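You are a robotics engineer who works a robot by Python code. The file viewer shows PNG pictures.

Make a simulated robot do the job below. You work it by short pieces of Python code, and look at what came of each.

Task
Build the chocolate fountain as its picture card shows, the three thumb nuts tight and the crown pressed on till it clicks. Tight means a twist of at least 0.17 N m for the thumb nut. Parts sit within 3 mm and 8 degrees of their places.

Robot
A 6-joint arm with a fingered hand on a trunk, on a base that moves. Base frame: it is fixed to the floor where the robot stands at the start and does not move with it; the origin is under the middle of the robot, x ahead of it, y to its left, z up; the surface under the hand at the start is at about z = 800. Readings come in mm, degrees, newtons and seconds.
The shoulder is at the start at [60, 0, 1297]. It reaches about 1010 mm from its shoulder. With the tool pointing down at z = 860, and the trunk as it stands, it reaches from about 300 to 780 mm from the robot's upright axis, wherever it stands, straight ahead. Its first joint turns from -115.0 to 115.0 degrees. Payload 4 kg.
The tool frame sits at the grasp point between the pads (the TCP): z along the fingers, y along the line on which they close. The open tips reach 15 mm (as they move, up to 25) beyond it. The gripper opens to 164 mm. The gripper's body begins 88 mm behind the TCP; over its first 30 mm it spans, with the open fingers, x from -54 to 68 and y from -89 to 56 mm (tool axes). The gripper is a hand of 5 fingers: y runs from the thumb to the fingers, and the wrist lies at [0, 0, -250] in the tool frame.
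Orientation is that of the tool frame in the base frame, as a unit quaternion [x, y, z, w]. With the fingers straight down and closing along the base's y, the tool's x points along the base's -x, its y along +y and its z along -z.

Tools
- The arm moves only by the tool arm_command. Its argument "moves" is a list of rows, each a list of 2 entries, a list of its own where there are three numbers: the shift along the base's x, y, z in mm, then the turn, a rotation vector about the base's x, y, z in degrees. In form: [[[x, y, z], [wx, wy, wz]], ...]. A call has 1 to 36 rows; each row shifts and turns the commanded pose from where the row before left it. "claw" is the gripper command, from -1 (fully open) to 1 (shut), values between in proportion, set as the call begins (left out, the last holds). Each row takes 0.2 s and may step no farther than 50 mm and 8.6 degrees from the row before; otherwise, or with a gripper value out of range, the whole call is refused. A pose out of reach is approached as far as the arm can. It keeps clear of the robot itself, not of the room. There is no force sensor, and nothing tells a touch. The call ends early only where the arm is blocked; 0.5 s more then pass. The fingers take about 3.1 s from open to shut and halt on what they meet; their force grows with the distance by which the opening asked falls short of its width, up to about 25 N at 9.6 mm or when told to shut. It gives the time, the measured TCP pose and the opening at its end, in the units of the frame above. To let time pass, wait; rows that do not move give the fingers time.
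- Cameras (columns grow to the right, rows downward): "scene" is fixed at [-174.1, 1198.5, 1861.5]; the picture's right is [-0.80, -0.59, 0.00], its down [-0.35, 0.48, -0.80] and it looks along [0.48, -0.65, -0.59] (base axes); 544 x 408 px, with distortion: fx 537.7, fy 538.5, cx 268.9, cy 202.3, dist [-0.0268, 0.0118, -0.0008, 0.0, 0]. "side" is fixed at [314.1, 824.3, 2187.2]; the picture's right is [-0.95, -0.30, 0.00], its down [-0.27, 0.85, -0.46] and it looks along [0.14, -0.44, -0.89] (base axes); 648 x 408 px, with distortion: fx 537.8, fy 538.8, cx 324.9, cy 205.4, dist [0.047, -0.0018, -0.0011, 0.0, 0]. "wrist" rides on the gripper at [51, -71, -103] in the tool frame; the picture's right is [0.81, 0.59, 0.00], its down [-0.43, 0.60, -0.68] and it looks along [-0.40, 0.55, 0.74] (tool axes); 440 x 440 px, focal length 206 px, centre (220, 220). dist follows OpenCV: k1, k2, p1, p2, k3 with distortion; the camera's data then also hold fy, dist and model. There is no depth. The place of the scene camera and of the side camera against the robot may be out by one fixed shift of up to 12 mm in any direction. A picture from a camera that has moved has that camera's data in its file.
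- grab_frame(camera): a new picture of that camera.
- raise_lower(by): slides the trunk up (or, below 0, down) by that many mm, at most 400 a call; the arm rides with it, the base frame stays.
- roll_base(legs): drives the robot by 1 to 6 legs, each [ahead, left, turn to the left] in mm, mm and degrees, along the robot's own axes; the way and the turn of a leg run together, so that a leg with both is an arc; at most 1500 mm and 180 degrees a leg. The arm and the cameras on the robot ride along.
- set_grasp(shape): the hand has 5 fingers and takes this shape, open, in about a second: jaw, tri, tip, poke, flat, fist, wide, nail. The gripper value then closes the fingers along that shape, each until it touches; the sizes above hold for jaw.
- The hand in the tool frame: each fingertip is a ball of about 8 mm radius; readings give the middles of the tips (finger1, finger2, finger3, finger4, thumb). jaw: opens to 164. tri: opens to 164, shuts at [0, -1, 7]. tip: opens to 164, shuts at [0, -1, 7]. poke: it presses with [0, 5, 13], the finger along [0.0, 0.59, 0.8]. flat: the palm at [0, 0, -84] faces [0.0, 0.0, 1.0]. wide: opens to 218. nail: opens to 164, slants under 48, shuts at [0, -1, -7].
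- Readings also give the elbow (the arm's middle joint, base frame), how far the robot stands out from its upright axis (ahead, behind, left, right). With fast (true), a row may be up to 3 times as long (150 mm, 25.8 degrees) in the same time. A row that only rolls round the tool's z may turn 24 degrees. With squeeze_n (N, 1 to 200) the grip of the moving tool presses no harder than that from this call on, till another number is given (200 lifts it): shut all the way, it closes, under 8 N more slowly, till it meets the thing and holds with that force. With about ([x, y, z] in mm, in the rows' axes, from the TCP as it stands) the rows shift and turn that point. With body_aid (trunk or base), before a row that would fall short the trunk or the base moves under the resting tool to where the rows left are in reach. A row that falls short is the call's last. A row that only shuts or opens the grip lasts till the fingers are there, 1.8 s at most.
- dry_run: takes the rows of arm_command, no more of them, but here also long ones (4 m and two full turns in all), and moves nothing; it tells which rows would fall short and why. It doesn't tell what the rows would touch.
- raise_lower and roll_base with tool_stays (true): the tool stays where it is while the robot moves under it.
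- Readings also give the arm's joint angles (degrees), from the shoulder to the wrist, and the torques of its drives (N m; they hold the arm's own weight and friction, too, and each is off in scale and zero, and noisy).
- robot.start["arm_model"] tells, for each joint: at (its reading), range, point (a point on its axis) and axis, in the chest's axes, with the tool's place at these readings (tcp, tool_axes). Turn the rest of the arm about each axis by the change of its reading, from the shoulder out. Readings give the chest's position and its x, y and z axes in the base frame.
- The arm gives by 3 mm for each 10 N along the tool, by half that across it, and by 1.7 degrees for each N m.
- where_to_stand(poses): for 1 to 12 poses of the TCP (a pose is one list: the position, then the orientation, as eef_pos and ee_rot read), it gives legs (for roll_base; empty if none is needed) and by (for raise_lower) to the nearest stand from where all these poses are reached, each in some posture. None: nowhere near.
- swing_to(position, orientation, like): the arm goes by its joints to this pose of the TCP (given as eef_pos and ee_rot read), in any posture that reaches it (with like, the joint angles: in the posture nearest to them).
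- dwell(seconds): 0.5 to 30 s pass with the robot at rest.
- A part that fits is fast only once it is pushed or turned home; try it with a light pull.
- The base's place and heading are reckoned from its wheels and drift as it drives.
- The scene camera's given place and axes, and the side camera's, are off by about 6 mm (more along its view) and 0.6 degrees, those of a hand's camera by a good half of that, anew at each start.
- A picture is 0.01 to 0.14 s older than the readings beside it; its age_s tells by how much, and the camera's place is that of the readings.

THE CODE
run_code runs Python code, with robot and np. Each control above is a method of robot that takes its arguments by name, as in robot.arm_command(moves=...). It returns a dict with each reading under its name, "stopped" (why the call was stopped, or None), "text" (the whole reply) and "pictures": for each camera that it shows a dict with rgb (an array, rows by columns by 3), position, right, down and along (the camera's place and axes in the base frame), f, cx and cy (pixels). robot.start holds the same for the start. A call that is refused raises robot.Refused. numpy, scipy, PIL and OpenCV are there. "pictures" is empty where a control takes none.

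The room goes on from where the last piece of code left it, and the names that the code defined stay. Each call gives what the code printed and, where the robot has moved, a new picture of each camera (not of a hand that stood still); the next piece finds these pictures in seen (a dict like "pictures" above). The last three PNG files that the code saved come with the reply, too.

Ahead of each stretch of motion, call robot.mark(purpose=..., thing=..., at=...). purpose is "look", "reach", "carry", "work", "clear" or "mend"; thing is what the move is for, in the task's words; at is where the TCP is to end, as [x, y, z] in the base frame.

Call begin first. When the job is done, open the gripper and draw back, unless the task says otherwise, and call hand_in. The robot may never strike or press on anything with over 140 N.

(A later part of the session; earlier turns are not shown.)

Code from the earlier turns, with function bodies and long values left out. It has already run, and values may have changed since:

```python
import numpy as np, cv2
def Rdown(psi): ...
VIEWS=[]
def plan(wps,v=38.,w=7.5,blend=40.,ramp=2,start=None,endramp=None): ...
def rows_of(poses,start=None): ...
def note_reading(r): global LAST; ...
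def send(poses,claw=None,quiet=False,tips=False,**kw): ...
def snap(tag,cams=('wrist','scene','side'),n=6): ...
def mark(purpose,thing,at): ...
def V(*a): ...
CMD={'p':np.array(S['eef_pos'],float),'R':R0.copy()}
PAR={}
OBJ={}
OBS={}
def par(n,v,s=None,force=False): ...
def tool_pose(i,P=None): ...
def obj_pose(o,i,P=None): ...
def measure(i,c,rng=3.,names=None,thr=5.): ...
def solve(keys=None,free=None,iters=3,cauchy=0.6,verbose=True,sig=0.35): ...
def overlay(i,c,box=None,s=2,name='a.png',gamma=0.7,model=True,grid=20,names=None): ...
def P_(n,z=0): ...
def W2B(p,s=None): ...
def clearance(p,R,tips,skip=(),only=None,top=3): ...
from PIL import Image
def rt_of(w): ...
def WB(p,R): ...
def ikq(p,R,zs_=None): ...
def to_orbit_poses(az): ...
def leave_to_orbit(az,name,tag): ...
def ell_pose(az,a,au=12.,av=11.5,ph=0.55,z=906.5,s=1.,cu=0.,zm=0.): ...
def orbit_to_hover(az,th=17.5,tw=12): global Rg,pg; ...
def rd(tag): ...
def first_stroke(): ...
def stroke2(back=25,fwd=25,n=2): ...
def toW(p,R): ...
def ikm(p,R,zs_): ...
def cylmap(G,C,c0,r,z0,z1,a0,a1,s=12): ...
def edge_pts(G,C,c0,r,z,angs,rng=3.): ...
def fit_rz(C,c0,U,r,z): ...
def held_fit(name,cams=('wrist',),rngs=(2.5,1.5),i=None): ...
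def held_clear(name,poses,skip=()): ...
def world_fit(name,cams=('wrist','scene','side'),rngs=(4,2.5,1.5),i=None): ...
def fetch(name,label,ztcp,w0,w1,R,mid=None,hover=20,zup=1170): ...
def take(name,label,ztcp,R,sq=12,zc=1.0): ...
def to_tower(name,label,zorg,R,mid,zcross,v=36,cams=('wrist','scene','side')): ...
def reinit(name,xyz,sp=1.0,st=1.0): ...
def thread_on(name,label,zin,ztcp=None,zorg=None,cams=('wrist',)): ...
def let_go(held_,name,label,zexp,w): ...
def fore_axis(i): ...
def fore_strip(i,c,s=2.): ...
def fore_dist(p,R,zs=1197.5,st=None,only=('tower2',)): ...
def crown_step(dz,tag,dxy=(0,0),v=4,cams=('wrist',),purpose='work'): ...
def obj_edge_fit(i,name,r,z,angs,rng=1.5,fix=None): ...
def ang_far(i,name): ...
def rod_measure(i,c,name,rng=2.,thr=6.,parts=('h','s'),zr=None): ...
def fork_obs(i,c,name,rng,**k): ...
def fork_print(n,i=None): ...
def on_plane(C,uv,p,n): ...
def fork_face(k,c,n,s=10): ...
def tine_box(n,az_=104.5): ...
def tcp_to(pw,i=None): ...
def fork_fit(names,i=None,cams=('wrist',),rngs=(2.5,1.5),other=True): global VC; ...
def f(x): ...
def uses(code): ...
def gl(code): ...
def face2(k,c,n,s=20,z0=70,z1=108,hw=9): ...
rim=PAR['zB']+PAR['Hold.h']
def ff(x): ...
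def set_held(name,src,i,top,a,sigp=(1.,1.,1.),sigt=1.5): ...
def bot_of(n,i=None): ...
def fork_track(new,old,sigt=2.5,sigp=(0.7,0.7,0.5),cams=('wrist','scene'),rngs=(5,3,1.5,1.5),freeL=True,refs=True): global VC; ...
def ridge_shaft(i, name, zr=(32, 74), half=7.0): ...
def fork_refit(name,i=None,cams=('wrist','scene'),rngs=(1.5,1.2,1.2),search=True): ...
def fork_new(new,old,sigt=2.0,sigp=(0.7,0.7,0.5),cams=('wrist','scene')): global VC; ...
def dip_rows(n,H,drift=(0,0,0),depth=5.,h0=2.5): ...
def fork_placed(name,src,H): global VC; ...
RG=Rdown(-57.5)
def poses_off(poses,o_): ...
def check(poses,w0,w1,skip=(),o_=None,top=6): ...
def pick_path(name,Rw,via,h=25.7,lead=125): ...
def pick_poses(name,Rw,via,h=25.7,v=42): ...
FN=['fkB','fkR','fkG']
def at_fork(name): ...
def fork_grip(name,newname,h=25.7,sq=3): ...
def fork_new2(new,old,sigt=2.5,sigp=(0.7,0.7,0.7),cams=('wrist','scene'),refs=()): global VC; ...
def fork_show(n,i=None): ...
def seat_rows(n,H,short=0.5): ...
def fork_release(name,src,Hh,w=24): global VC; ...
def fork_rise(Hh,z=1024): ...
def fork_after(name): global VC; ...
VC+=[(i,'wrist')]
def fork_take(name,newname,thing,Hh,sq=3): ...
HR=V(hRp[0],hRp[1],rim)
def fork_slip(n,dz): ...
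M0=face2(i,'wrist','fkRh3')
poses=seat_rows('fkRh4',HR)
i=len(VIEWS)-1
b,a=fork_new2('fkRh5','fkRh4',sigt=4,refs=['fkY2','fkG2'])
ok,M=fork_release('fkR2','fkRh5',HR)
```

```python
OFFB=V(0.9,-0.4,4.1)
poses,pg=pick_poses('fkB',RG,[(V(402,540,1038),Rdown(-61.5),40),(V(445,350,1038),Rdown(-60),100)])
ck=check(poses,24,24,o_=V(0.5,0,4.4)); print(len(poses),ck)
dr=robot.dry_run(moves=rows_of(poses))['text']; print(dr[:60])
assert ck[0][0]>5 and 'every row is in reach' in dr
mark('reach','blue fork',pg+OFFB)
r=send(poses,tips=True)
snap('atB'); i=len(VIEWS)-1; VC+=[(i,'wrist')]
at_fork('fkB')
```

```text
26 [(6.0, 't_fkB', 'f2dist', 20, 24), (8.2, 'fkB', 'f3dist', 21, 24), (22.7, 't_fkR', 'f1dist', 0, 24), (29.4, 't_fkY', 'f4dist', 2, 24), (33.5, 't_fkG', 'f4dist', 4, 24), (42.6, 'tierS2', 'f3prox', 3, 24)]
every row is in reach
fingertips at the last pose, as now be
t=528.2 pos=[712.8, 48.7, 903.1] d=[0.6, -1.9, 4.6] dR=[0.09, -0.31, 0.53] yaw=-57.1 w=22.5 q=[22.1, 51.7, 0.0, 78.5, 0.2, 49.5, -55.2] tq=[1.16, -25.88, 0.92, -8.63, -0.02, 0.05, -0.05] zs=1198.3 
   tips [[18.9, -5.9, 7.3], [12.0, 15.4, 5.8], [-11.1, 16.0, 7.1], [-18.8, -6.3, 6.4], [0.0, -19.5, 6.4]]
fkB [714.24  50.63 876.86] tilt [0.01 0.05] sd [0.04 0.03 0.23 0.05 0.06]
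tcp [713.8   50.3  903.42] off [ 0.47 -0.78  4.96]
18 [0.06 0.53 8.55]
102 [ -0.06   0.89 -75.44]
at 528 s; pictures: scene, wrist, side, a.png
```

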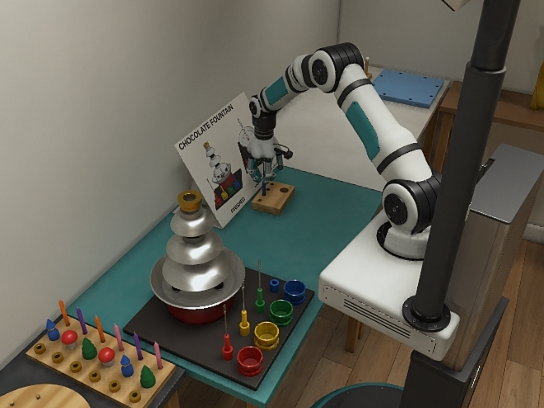

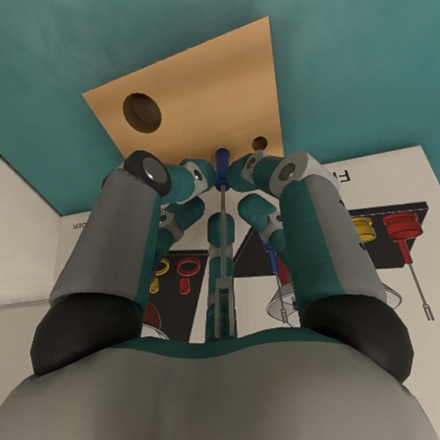

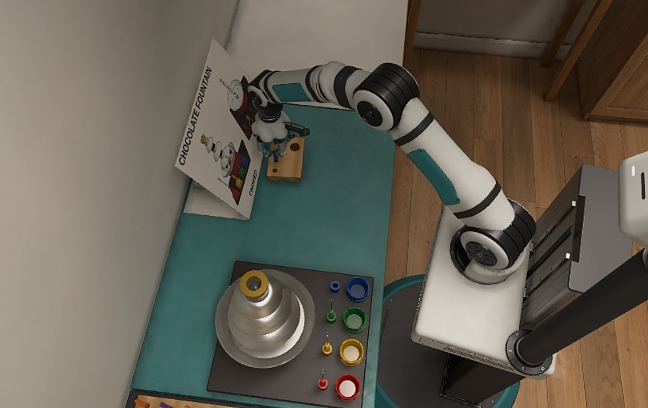

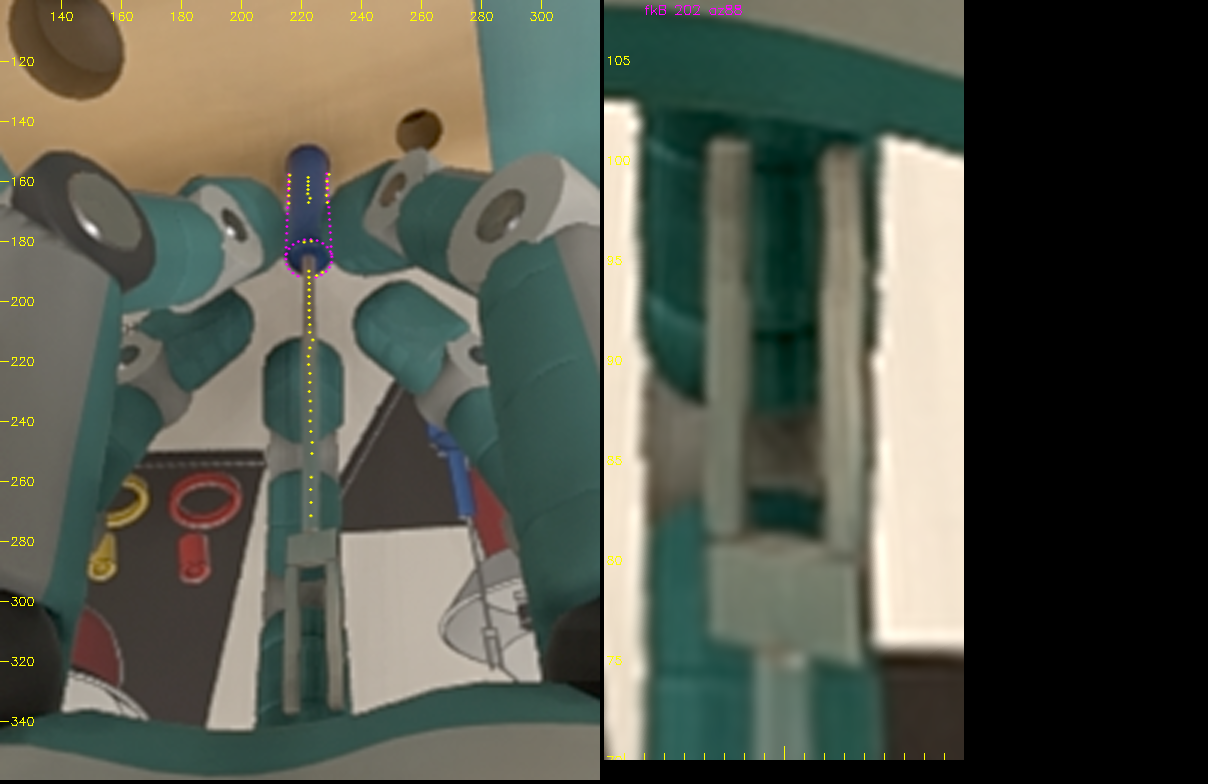

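```python
hBp=P_('hB'); HB=V(hBp[0],hBp[1],rim)
ok=fork_take('fkB','fkBh','blue fork',HB)
if ok:
    b,a=fork_new2('fkBh2','fkBh',refs=FN); fork_show('fkBh2')
for psi in (-56,-62,-68):
    pw=V(HB[0],HB[1],917); print(psi,[ (w_,clearance(pw,Rdown(psi),float(rt_of(w_)),top=2)) for w_ in (0,24)],ikq(pw,Rdown(psi)))
```

```text
shift [ 0.44  0.35 -0.85]
t=530.2 pos=[712.4, 48.7, 903.0] d=[0.2, -1.9, 4.5] dR=[0.09, -0.31, 0.53] yaw=-57.1 w=0.0 q=[22.1, 51.6, 0.0, 78.6, 0.2, 49.4, -55.2] tq=[0.8, -26.03, 0.63, -8.43, -0.04, 0.0, 0.07] zs=1198.3 
   tips [[9.0, -2.6, 10.5], [5.3, 8.1, 10.0], [-4.2, 7.9, 11.7], [-11.0, -2.9, 9.5], [0.4, -8.8, 8.8]]
radii [ 8.8  8.9  9.4  9.7 11.4]
t=531.7 pos=[712.9, 49.5, 958.9] d=[0.7, -1.1, 4.4] dR=[0.09, -0.31, 0.53] yaw=-57.1 w=0.0 q=[22.1, 46.5, 0.0, 78.8, 0.2, 54.3, -55.2] tq=[0.44, -25.39, 0.82, -9.01, -0.02, 0.09, -0.02] zs=1198.3 
   tips [[7.4, -2.3, 10.6], [4.7, 4.9, 9.5], [-4.6, 8.3, 11.0], [-11.2, -1.8, 8.7], [-0.3, -7.1, 8.0]]
shaft 1.94 -2.5 -0.2
fkBh2 [714.44  48.19 933.7 ] tilt [6.65 2.03] sd [0.56 0.06 0.56 0.07 0.56]
bot [706.16  45.67 862.92] tcp [714.48  50.53 958.89] off [ 1.15 -0.55  4.44] axis in tool (deg) [-1.98  6.98] grip pt [-2.52  0.69  7.84]
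-56 [(0, [(27.5, 't_fkG', 'palm'), (37.3, 'fkG2', 'f2prox')]), (24, [(27.5, 't_fkG', 'palm'), (33.5, 'fkG2', 'f2prox')])] [-15.0, 16.0, 0.0, 142.0, -0.0, 22.0, -19.0]
-62 [(0, [(27.5, 't_fkG', 'palm'), (41.4, 'fkG2', 'f2prox')]), (24, [(27.5, 't_fkG', 'palm'), (34.3, 'basin', 'f2mid')])] [-15.0, 16.0, 0.0, 142.0, -0.0, 22.0, -13.0]
-68 [(0, [(27.5, 't_fkG', 'palm'), (37.6, 'fkG2', 'f1prox')]), (24, [(27.5, 't_fkG', 'palm'), (33.3, 'basin', 'f2mid')])] [-15.0, 16.0, 0.0, 142.0, -0.0, 22.0, -7.0]
at 532 s; pictures: scene, wrist, side, a.png
```

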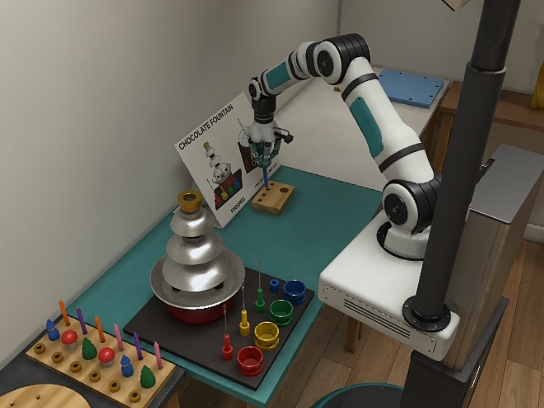

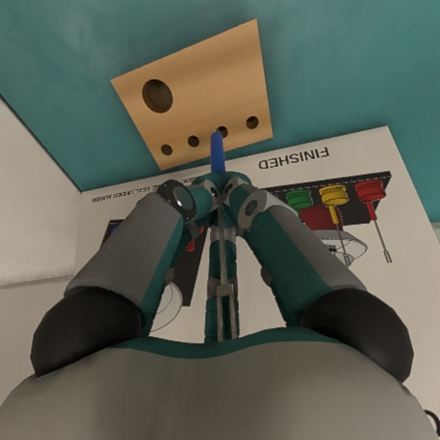

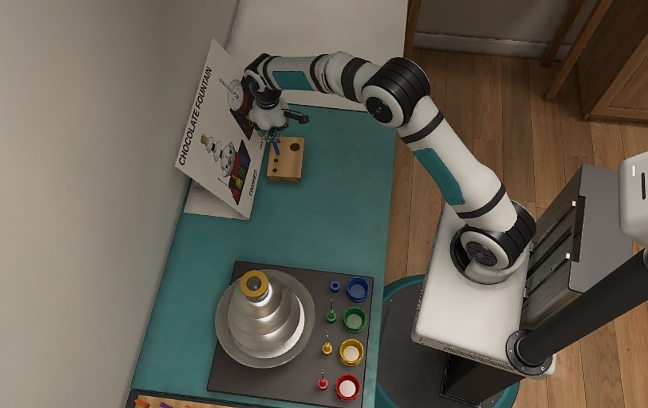

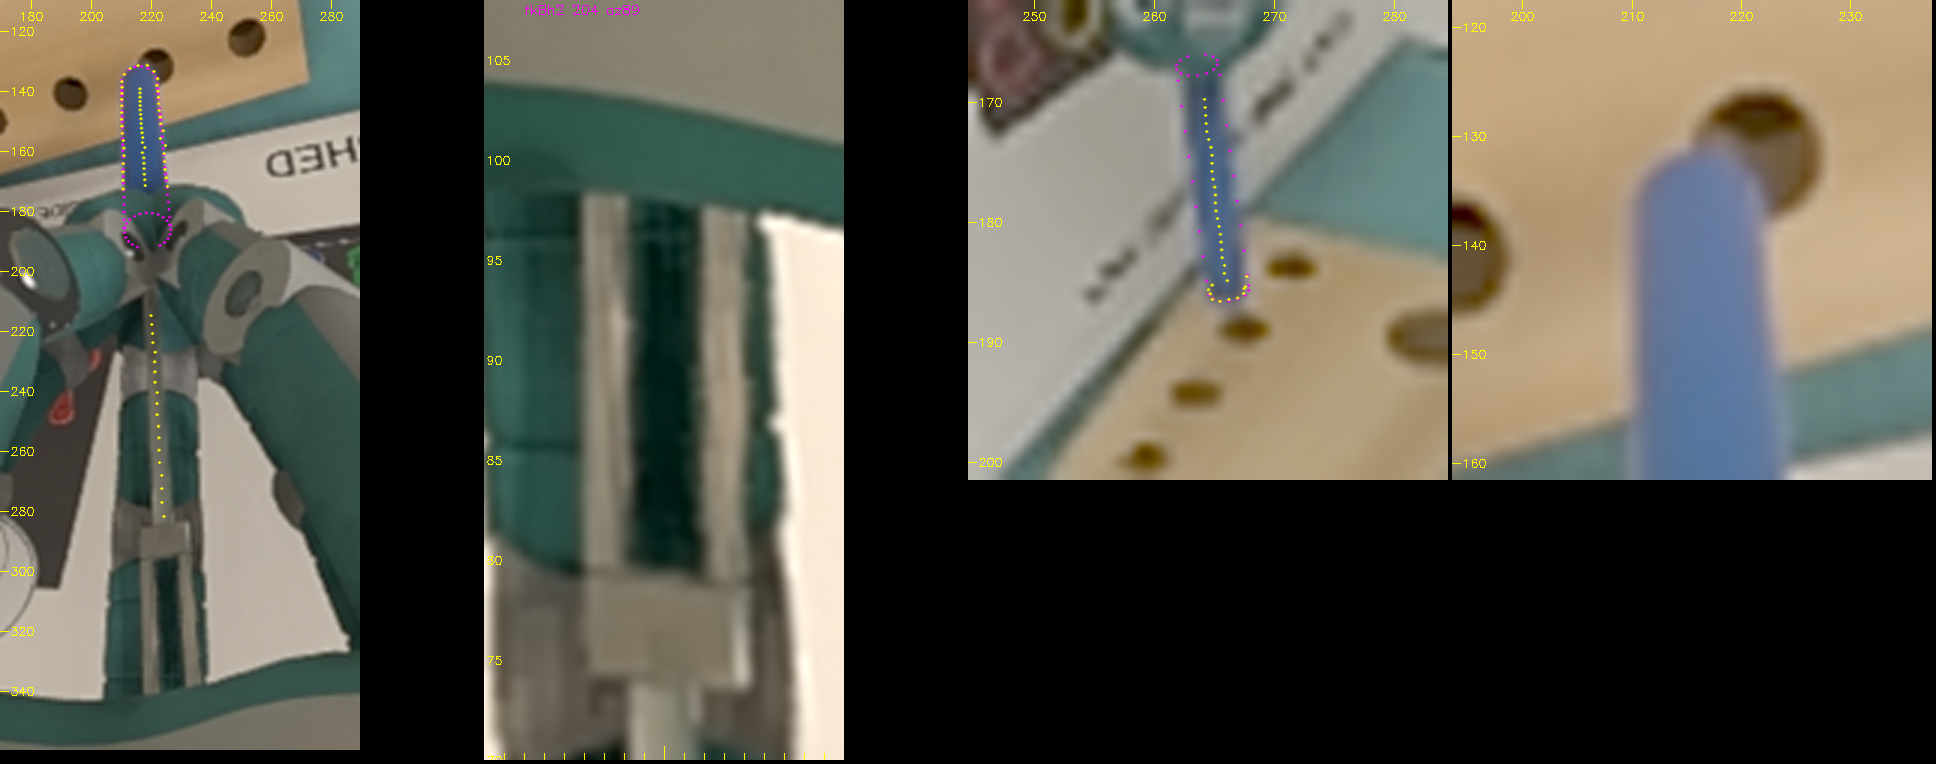

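```python
b,a=fork_slip('fkBh2',-1.3)
OFFH=V(1.0,0.2,4.2)
pc,Rc=WB(V(HB[0]+6,HB[1]+4.5,rim+75+26+7),Rdown(-62.5)); pc=pc-OFFH
p_now=CMD['p'].copy()
poses=plan([(p_now+V(-30,30,22),CMD['R'],40),(pc+V(30,-60,32),Rc,60),(pc,Rc)],v=36,ramp=3,endramp=5)
print(len(poses),[p.round(0).tolist() for p,R in poses])
ck=check(poses,0,0,o_=V(1,0,4.3),top=4); print(ck); hc=held_clear('fkBh2',poses_off(poses,V(1,0,4.3))); print(hc)
dr=robot.dry_run(moves=rows_of(poses))['text']; print(dr[:60])
assert ck[0][0]>10 and 'every row is in reach' in dr and min(hc[:-3])[0]>15
r=send(poses,tips=True)
snap('overB'); i=len(VIEWS)-1
b,a=fork_new2('fkBh3','fkBh2',sigt=4); print('vs hole',(b-HB).round(2))
fork_show('fkBh3')
```

```text
fkBh2 [714.4   47.94 932.81] tilt [6.37 2.04] sd [0.56 0.06 0.37 0.07 0.55]
bot [706.48  45.4  862.  ] tcp [714.45  50.34 959.09] off [ 1.12 -0.75  4.63] axis in tool (deg) [-1.84  6.73] grip pt [-2.51  0.58  8.9 ]
17 [[707.0, 56.0, 958.0], [696.0, 67.0, 966.0], [680.0, 84.0, 974.0], [657.0, 109.0, 977.0], [634.0, 134.0, 977.0], [611.0, 159.0, 978.0], [589.0, 184.0, 978.0], [566.0, 209.0, 978.0], [543.0, 234.0, 979.0], [521.0, 260.0, 979.0], [498.0, 285.0, 979.0], [477.0, 311.0, 976.0], [461.0, 334.0, 971.0], [450.0, 352.0, 962.0], [444.0, 366.0, 955.0], [439.0, 375.0, 950.0], [437.0, 379.0, 948.0]]
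[(33.1, 't_fkG', 'f1prox', 16, 0), (40.9, 'fkG2', 'f1mid', 16, 0), (56.8, 'basin', 'f2mid', 16, 0), (69.9, 'tierM2', 'f2prox', 16, 0)]
[(33.4, 'block'), (41.5, 'block'), (49.2, 'block'), (55.3, 'block'), (60.6, 'block'), (75.2, 'block'), (86.9, 'table'), (87.3, 'table'), (87.6, 'table'), (88.0, 'table'), (88.2, 'board'), (72.0, 'board'), (47.1, 'hB'), (28.2, 'hB'), (17.8, 'hB'), (12.8, 'hB'), (10.7, 'hB')]
every row is in reach
fingertips at the last pose, as now be
t=536.2 pos=[436.5, 378.7, 952.2] d=[-0.3, -0.5, 4.4] dR=[-0.12, -0.2, 0.14] yaw=-62.5 w=0.0 q=[-15.7, 9.7, 0.0, 141.7, -0.2, 28.4, -11.8] tq=[1.22, -11.14, 0.42, -5.82, -0.01, -0.12, -0.08] zs=1197.8 
   tips [[7.3, -3.5, 9.1], [4.7, 4.9, 9.5], [-4.6, 8.3, 11.0], [-11.2, -1.8, 8.7], [-0.3, -7.1, 8.0]]
shaft 1.56 -0.3 1.2
fkBh3 [437.32 375.96 925.9 ] tilt [6.   2.67] sd [0.51 0.07 0.56 0.07 0.59]
bot [429.85 372.64 855.07] tcp [437.64 378.74 952.72] off [ 0.66 -0.2   4.95] axis in tool (deg) [-0.57  6.7 ] grip pt [-2.42  0.4   9.44]
vs hole [-2.12 -2.   11.1 ]
at 536 s; pictures: scene, wrist, side, a.png
```

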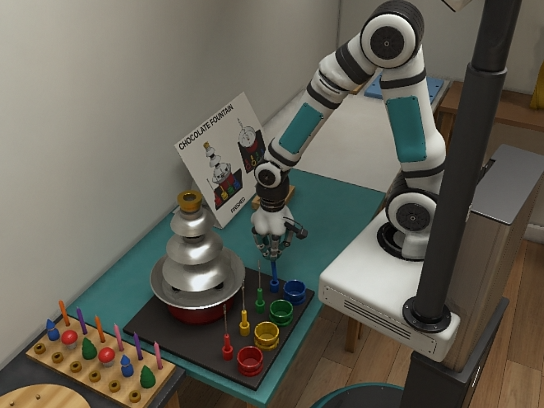

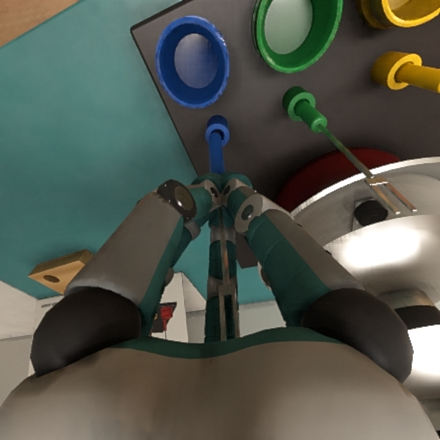

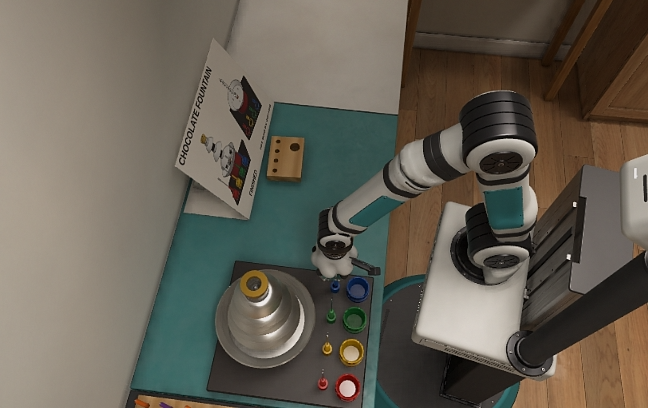

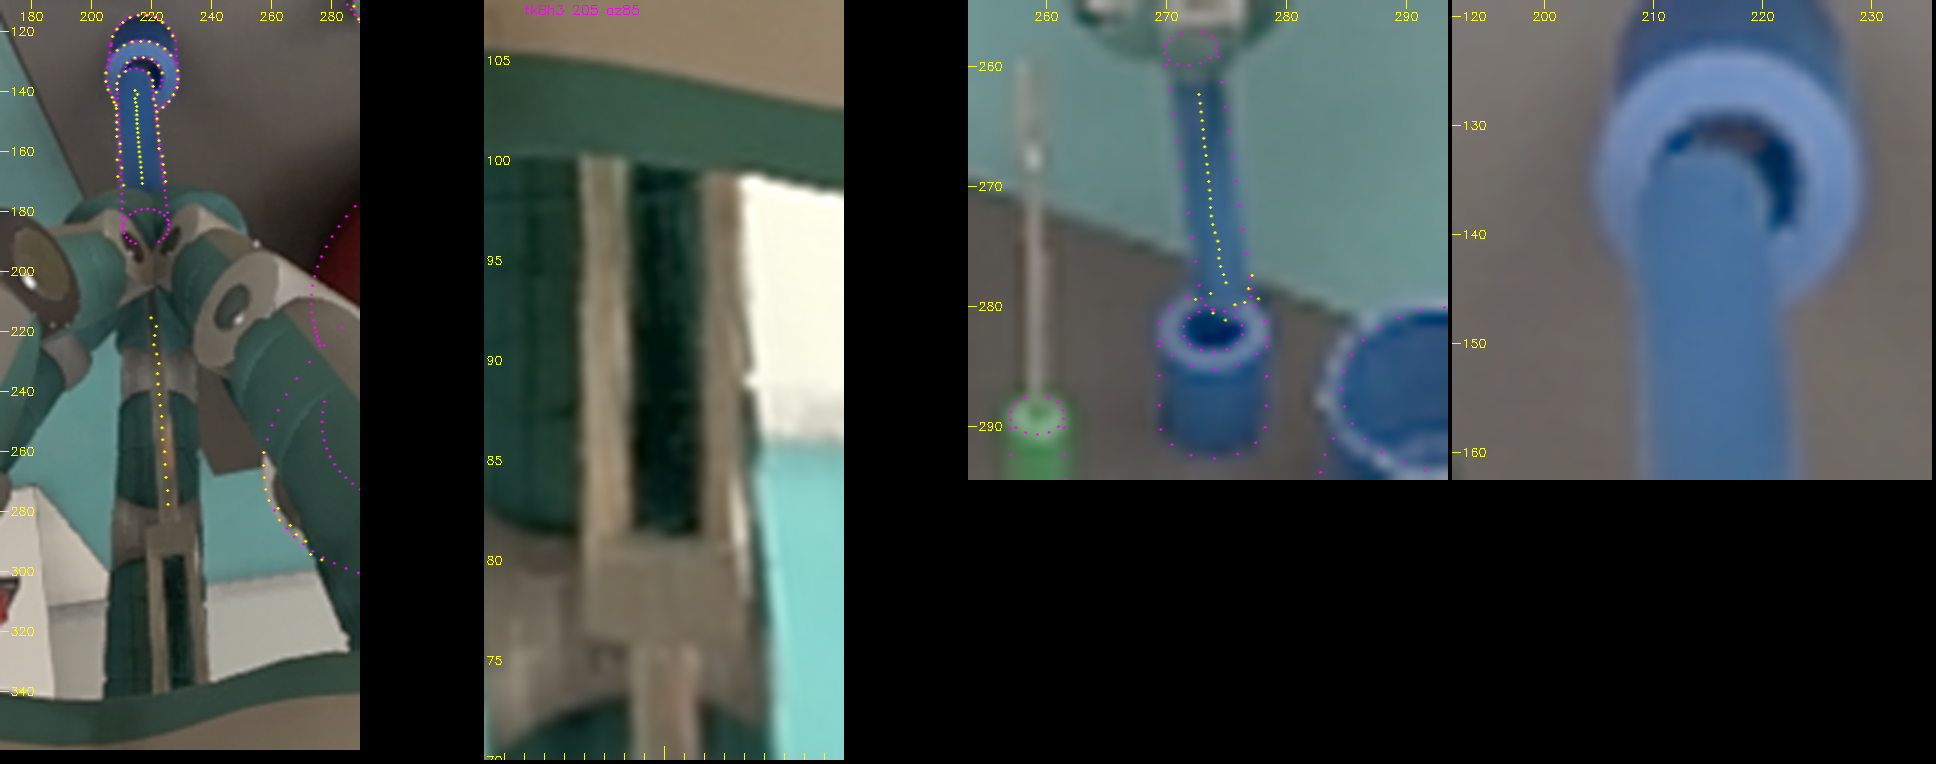

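```python
poses=dip_rows('fkBh3',HB,drift=(-0.3,-0.1,0),h0=5.5,depth=4.); print([ (p-CMD['p']).round(2) for p,R in poses])
r=send(poses,tips=True)
snap('dipB'); i=len(VIEWS)-1
b,a=fork_new2('fkBh4','fkBh3',sigt=2,refs=['fkG2']); print('vs hole',(b-HB).round(2))
fork_show('fkBh4')
```

```text
[array([ 0.32,  2.59, -5.6 ]), array([  2.14,   2.16, -10.35]), array([  3.96,   1.73, -15.1 ])]
t=537.2 pos=[441.7, 382.0, 938.3] d=[1.0, 1.1, 5.6] dR=[-0.12, -0.2, 0.14] yaw=-62.5 w=0.0 q=[-15.8, 12.8, 0.0, 140.9, -0.2, 26.1, -11.6] tq=[0.04, -12.75, 0.34, -5.1, -0.06, -0.04, 0.06] zs=1197.8 
   tips [[7.3, -3.5, 9.1], [4.7, 4.9, 9.5], [-4.6, 8.3, 11.0], [-11.2, -1.8, 8.7], [-0.3, -7.1, 8.0]]
shaft 1.67 -0.1 -0.0
fkBh4 [441.21 377.69 910.97] tilt [7.96 2.54] sd [0.5  0.07 0.7  0.08 0.74]
bot [431.3  374.52 840.43] tcp [441.99 380.52 937.79] off [ 1.06 -0.16  5.11] axis in tool (deg) [-1.56  8.37] grip pt [-2.56  0.49  9.51]
vs hole [-0.67 -0.12 -3.54]
at 537 s; pictures: scene, wrist, side, a.png
```

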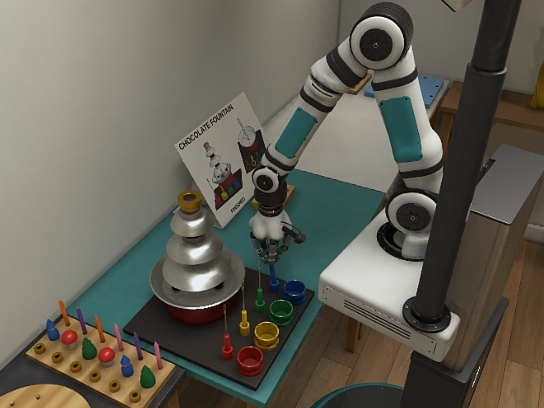

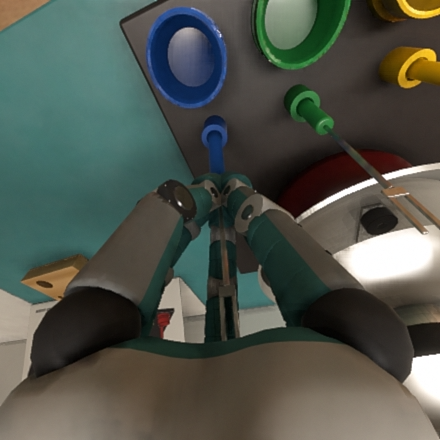

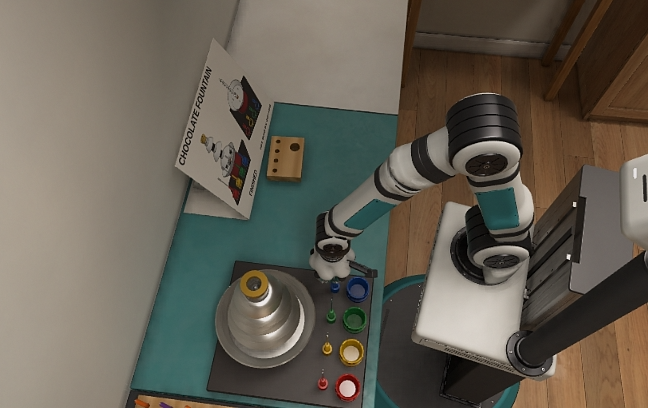

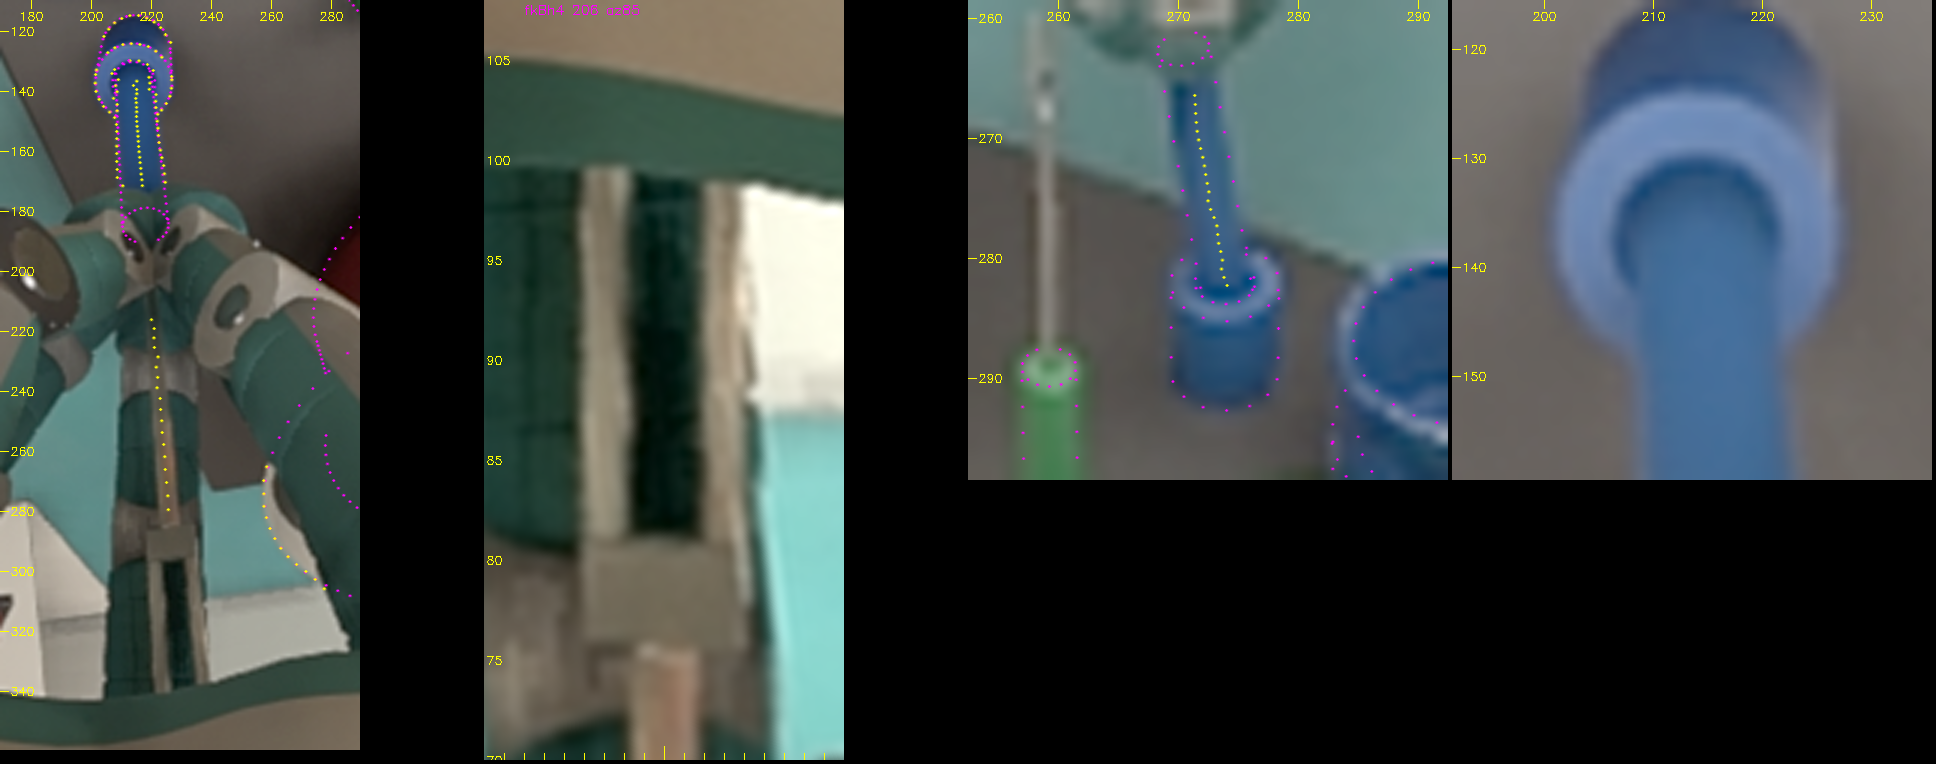

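```python
poses=seat_rows('fkBh4',HB); print([ (p-CMD['p']).round(2) for p,R in poses])
print(check(poses,0,0,top=2))
r=send(poses,tips=True)
snap('seatB'); i=len(VIEWS)-1
Rt,pt=tool_pose(i); R_,p_=obj_pose(OBJ['fkBh4'],i); g_=p_+17.5*R_[:,2]; a=g_-(HB-V(0,0,14)); a/=np.linalg.norm(a)
set_held('fkBh5','fkBh4',i,g_-17.5*a,a,sigp=(0.7,0.7,0.7),sigt=1.0)
VC+=[(i,'wrist')]
for rng in (3,2,1.5):
    measure(i,'wrist',rng); OBS.pop((i,'wrist','fkBh5'),None); solve([kk for kk in OBS if kk[0]==i],free=lambda n:n.split('.')[0]==f'v{i}',verbose=False)
b,a=fork_refit('fkBh5'); print('vs hole',(b-HB).round(2))
fork_show('fkBh5')
```

```text
[array([-5.84, -1.9 , -2.99]), array([-11.1 ,  -3.6 ,  -8.96]), array([-11.68,  -3.79, -15.92]), array([-11.68,  -3.79, -19.9 ])]
[(26.0, 't_fkG', 'palm', 3, 0), (37.0, 'fkG2', 'f1prox', 0, 0)]
t=538.4 pos=[428.0, 377.1, 917.2] d=[-1.0, -0.0, 4.4] dR=[-0.12, -0.2, 0.14] yaw=-62.5 w=0.0 q=[-15.7, 15.2, 0.0, 142.8, -0.2, 21.7, -11.7] tq=[0.85, -12.25, 0.87, -5.19, 0.03, 0.06, -0.04] zs=1197.8 
   tips [[7.3, -3.5, 9.1], [4.7, 4.9, 9.5], [-4.6, 8.3, 11.0], [-11.2, -1.8, 8.7], [-0.3, -7.1, 8.0]]
shaft 1.73 -0.2 -0.2
fkBh5 [431.15 374.41 890.43] tilt [-0.52  0.01] sd [0.45 0.11 0.7  0.15 0.75]
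bot [431.8  374.4  819.13] tcp [429.96 376.48 917.44] off [ 0.7  -0.37  4.67] axis in tool (deg) [ 0.15 -0.29] grip pt [-2.29 -0.06  9.52]
vs hole [ -0.18  -0.24 -24.84]
at 538 s; pictures: scene, wrist, side, a.png
```

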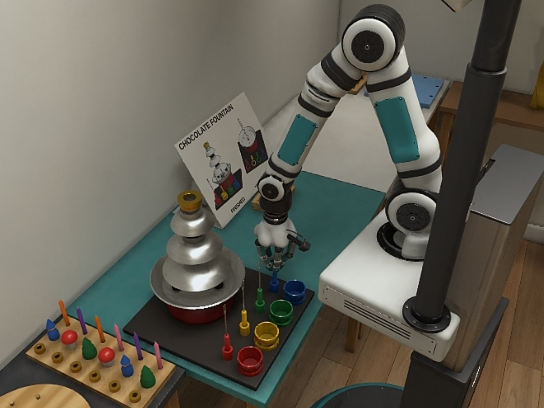

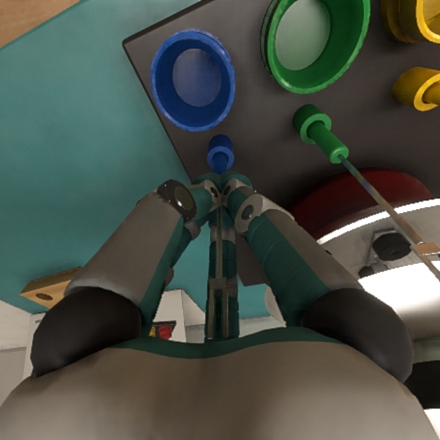

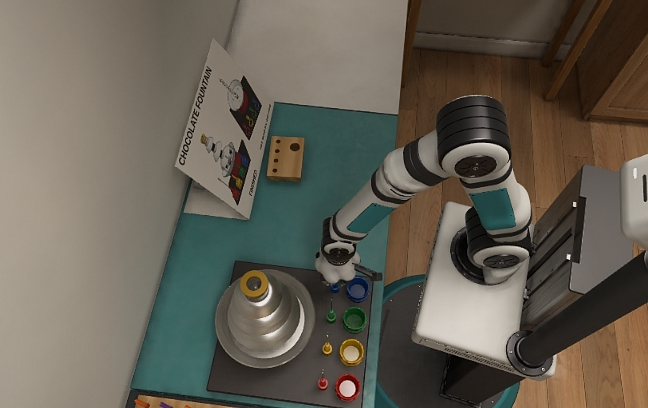

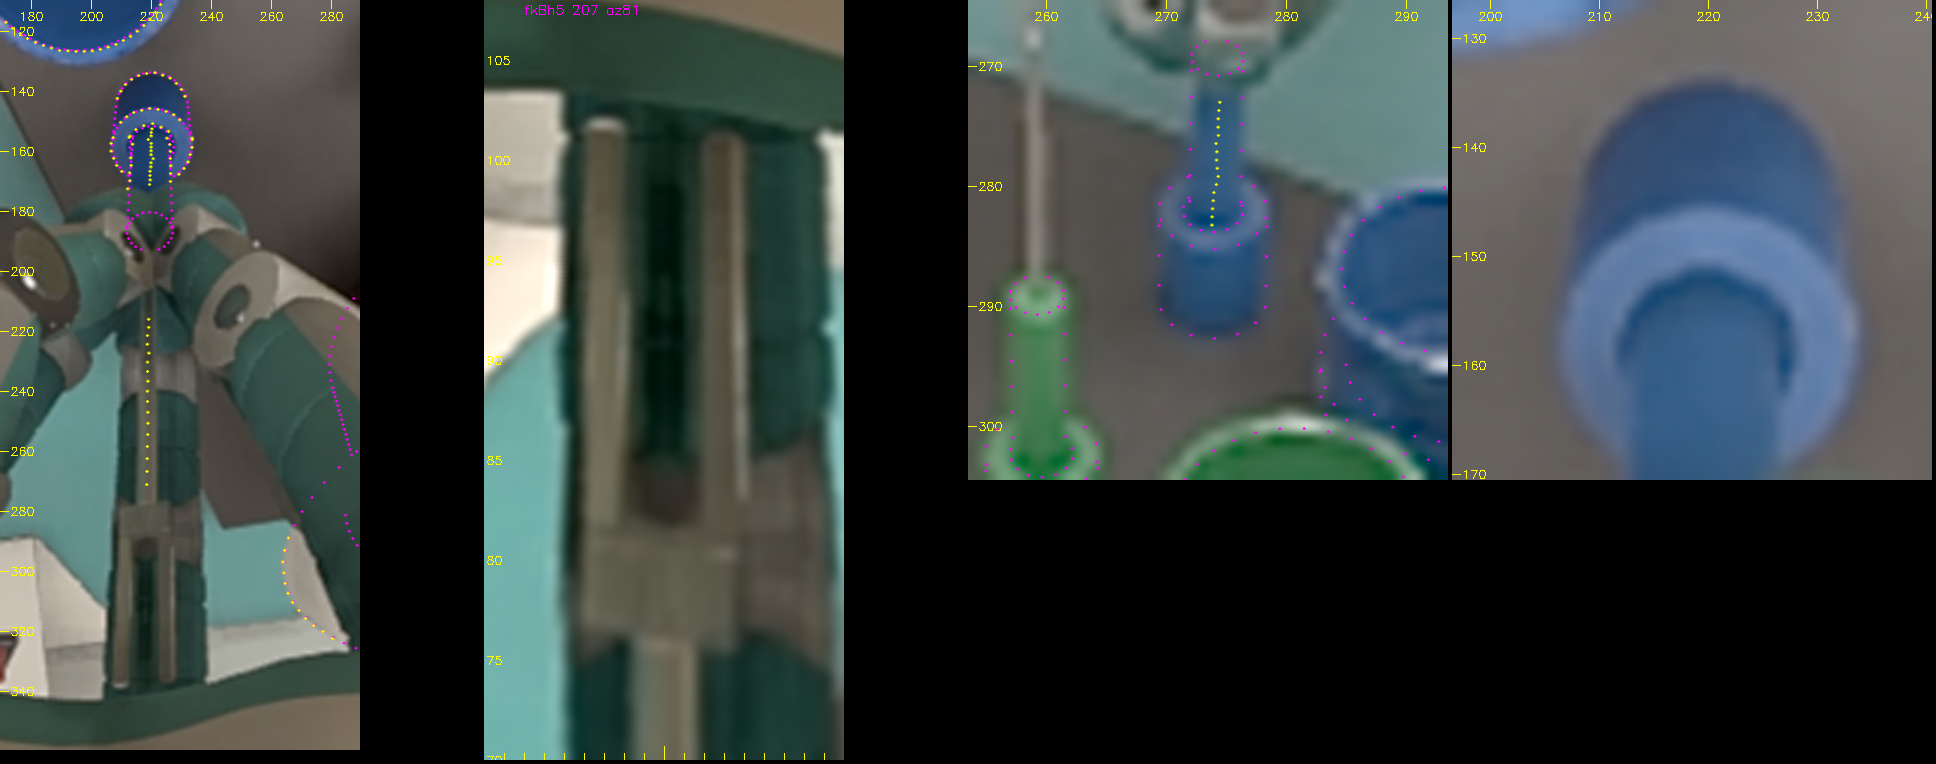

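```python
END=V(470,215,1120)
mark('clear','blue fork',END)
ok,M=fork_release('fkB2','fkBh5',HB)
if ok:
    fork_rise(HB,1030); Image.fromarray(np.hstack([x_[:700] for x_ in [M]+fork_after('fkB2')])).save('a.png')
else: Image.fromarray(M).save('a.png')
```

```text
t=539.5 pos=[427.9, 377.3, 917.4] d=[-1.1, 0.2, 4.6] dR=[-0.12, -0.2, 0.14] yaw=-62.5 w=23.1 q=[-15.8, 15.2, 0.0, 142.8, -0.2, 21.7, -11.7] tq=[0.91, -12.19, 0.51, -4.55, -0.07, 0.0, 0.0] zs=1197.8 
   tips [[18.3, -5.7, 6.0], [11.4, 16.2, 6.1], [-10.9, 15.8, 7.0], [-19.1, -5.6, 6.4], [0.1, -20.8, 6.9]]
shaft offset 1.13 -1.4 -0.1
[(6.1, 't_fkB', 'f2dist', 2, 24), (7.6, 'fkB2', 'f3dist', 0, 24), (33.4, 't_fkG', 'palm', 0, 24)]
t=540.9 pos=[429.7, 374.2, 1030.2] d=[-1.4, -0.9, 4.9] dR=[-0.12, -0.2, 0.14] yaw=-62.5 w=23.2 q=[-15.3, -3.7, 0.0, 141.2, -0.1, 42.2, -12.3] tq=[0.12, -8.29, 0.78, -7.79, -0.02, 0.07, 0.03] zs=1197.8 
fkB2 [432.23 374.22 890.56] tilt [-0.23  0.07] sd [0.28 0.14 1.02 0.19 0.41]
tcp [ 430.11  374.67 1031.22] off [-1.17 -0.16  5.89]
at 541 s; pictures: scene, wrist, side, a.png
```

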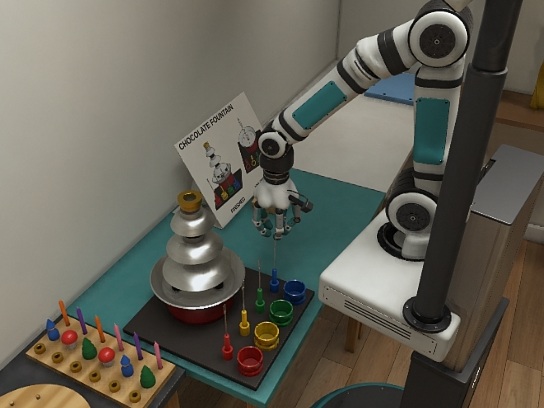

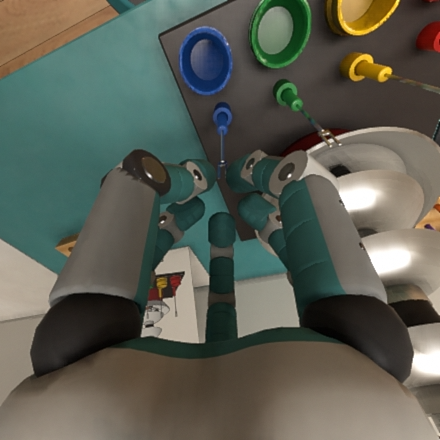

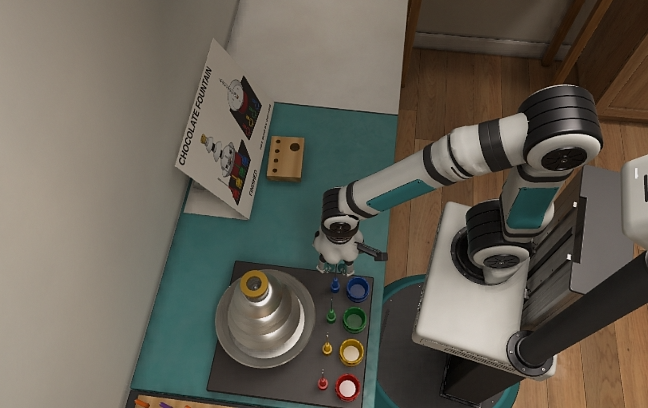

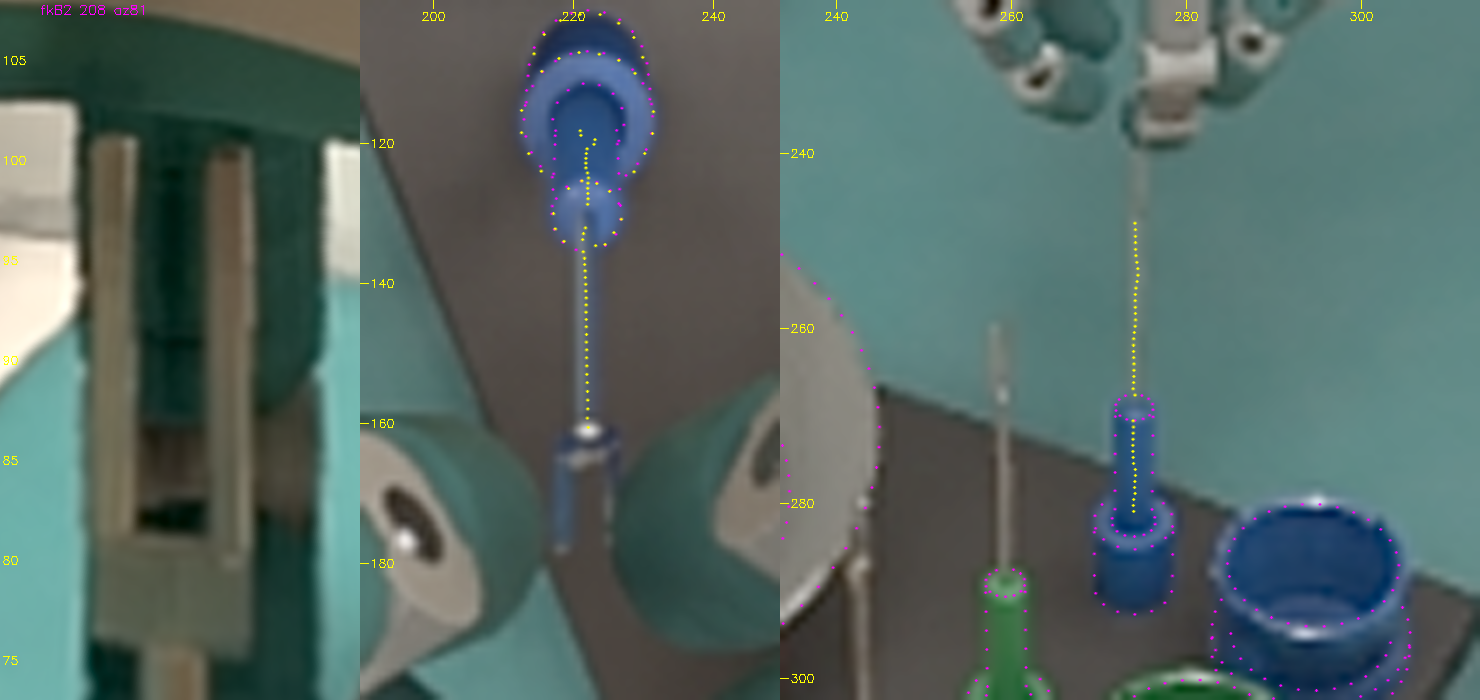

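```python
poses=plan([(CMD['p']+V(5,-25,45),CMD['R'],40),(END,CMD['R'])],v=30,ramp=2,endramp=3)
ck=check(poses,24,164,top=4); print(len(poses),ck, clearance(*toW(END,CMD['R']),90.))
dr=robot.dry_run(moves=rows_of(poses))['text']; print(dr[:60])
assert ck[0][0]>15 and 'every row is in reach' in dr
r=send(poses,-1.0,squeeze_n=200)
if r['grip_width']<150:
    r=robot.dwell(seconds=1.0); note_reading(r); print(r['grip_width'])
snap('final',n=10); i=len(VIEWS)-1
overlay(i,'scene',(130,170,330,390),4.5,'a.png',0.7,False,20,[])
overlay(i,'scene',(130,170,330,390),4.5,'b.png',0.7,True,20)
overlay(i,'side',(190,240,390,408),5,'c.png',0.7,True,20)
```

```text
10 [(33.8, 't_fkB', 'f2dist', 0, 33), (59.2, 'fkB2', 'f2dist', 0, 33), (64.0, 't_fkG', 'f2dist', 0, 38), (82.7, 'fkG2', 'f2dist', 0, 38)] [(145.1, 't_fkB', 'f1dist'), (202.1, 't_fkG', 'f1dist'), (260.0, 'cupB2', 'f1dist')]
every row is in reach
fingertips at the last pose, as now be
t=543.4 pos=[468.9, 212.8, 1124.1] d=[-1.1, -2.2, 4.1] dR=[-0.02, -0.26, 0.14] yaw=-62.5 w=163.7 q=[12.5, -8.0, 0.0, 129.5, 0.1, 58.3, -40.2] tq=[0.01, -8.91, 0.48, -8.38, -0.2, -0.09, 0.03] zs=1198.2
at 543 s; pictures: scene, wrist, side, a.png, b.png, c.png
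```

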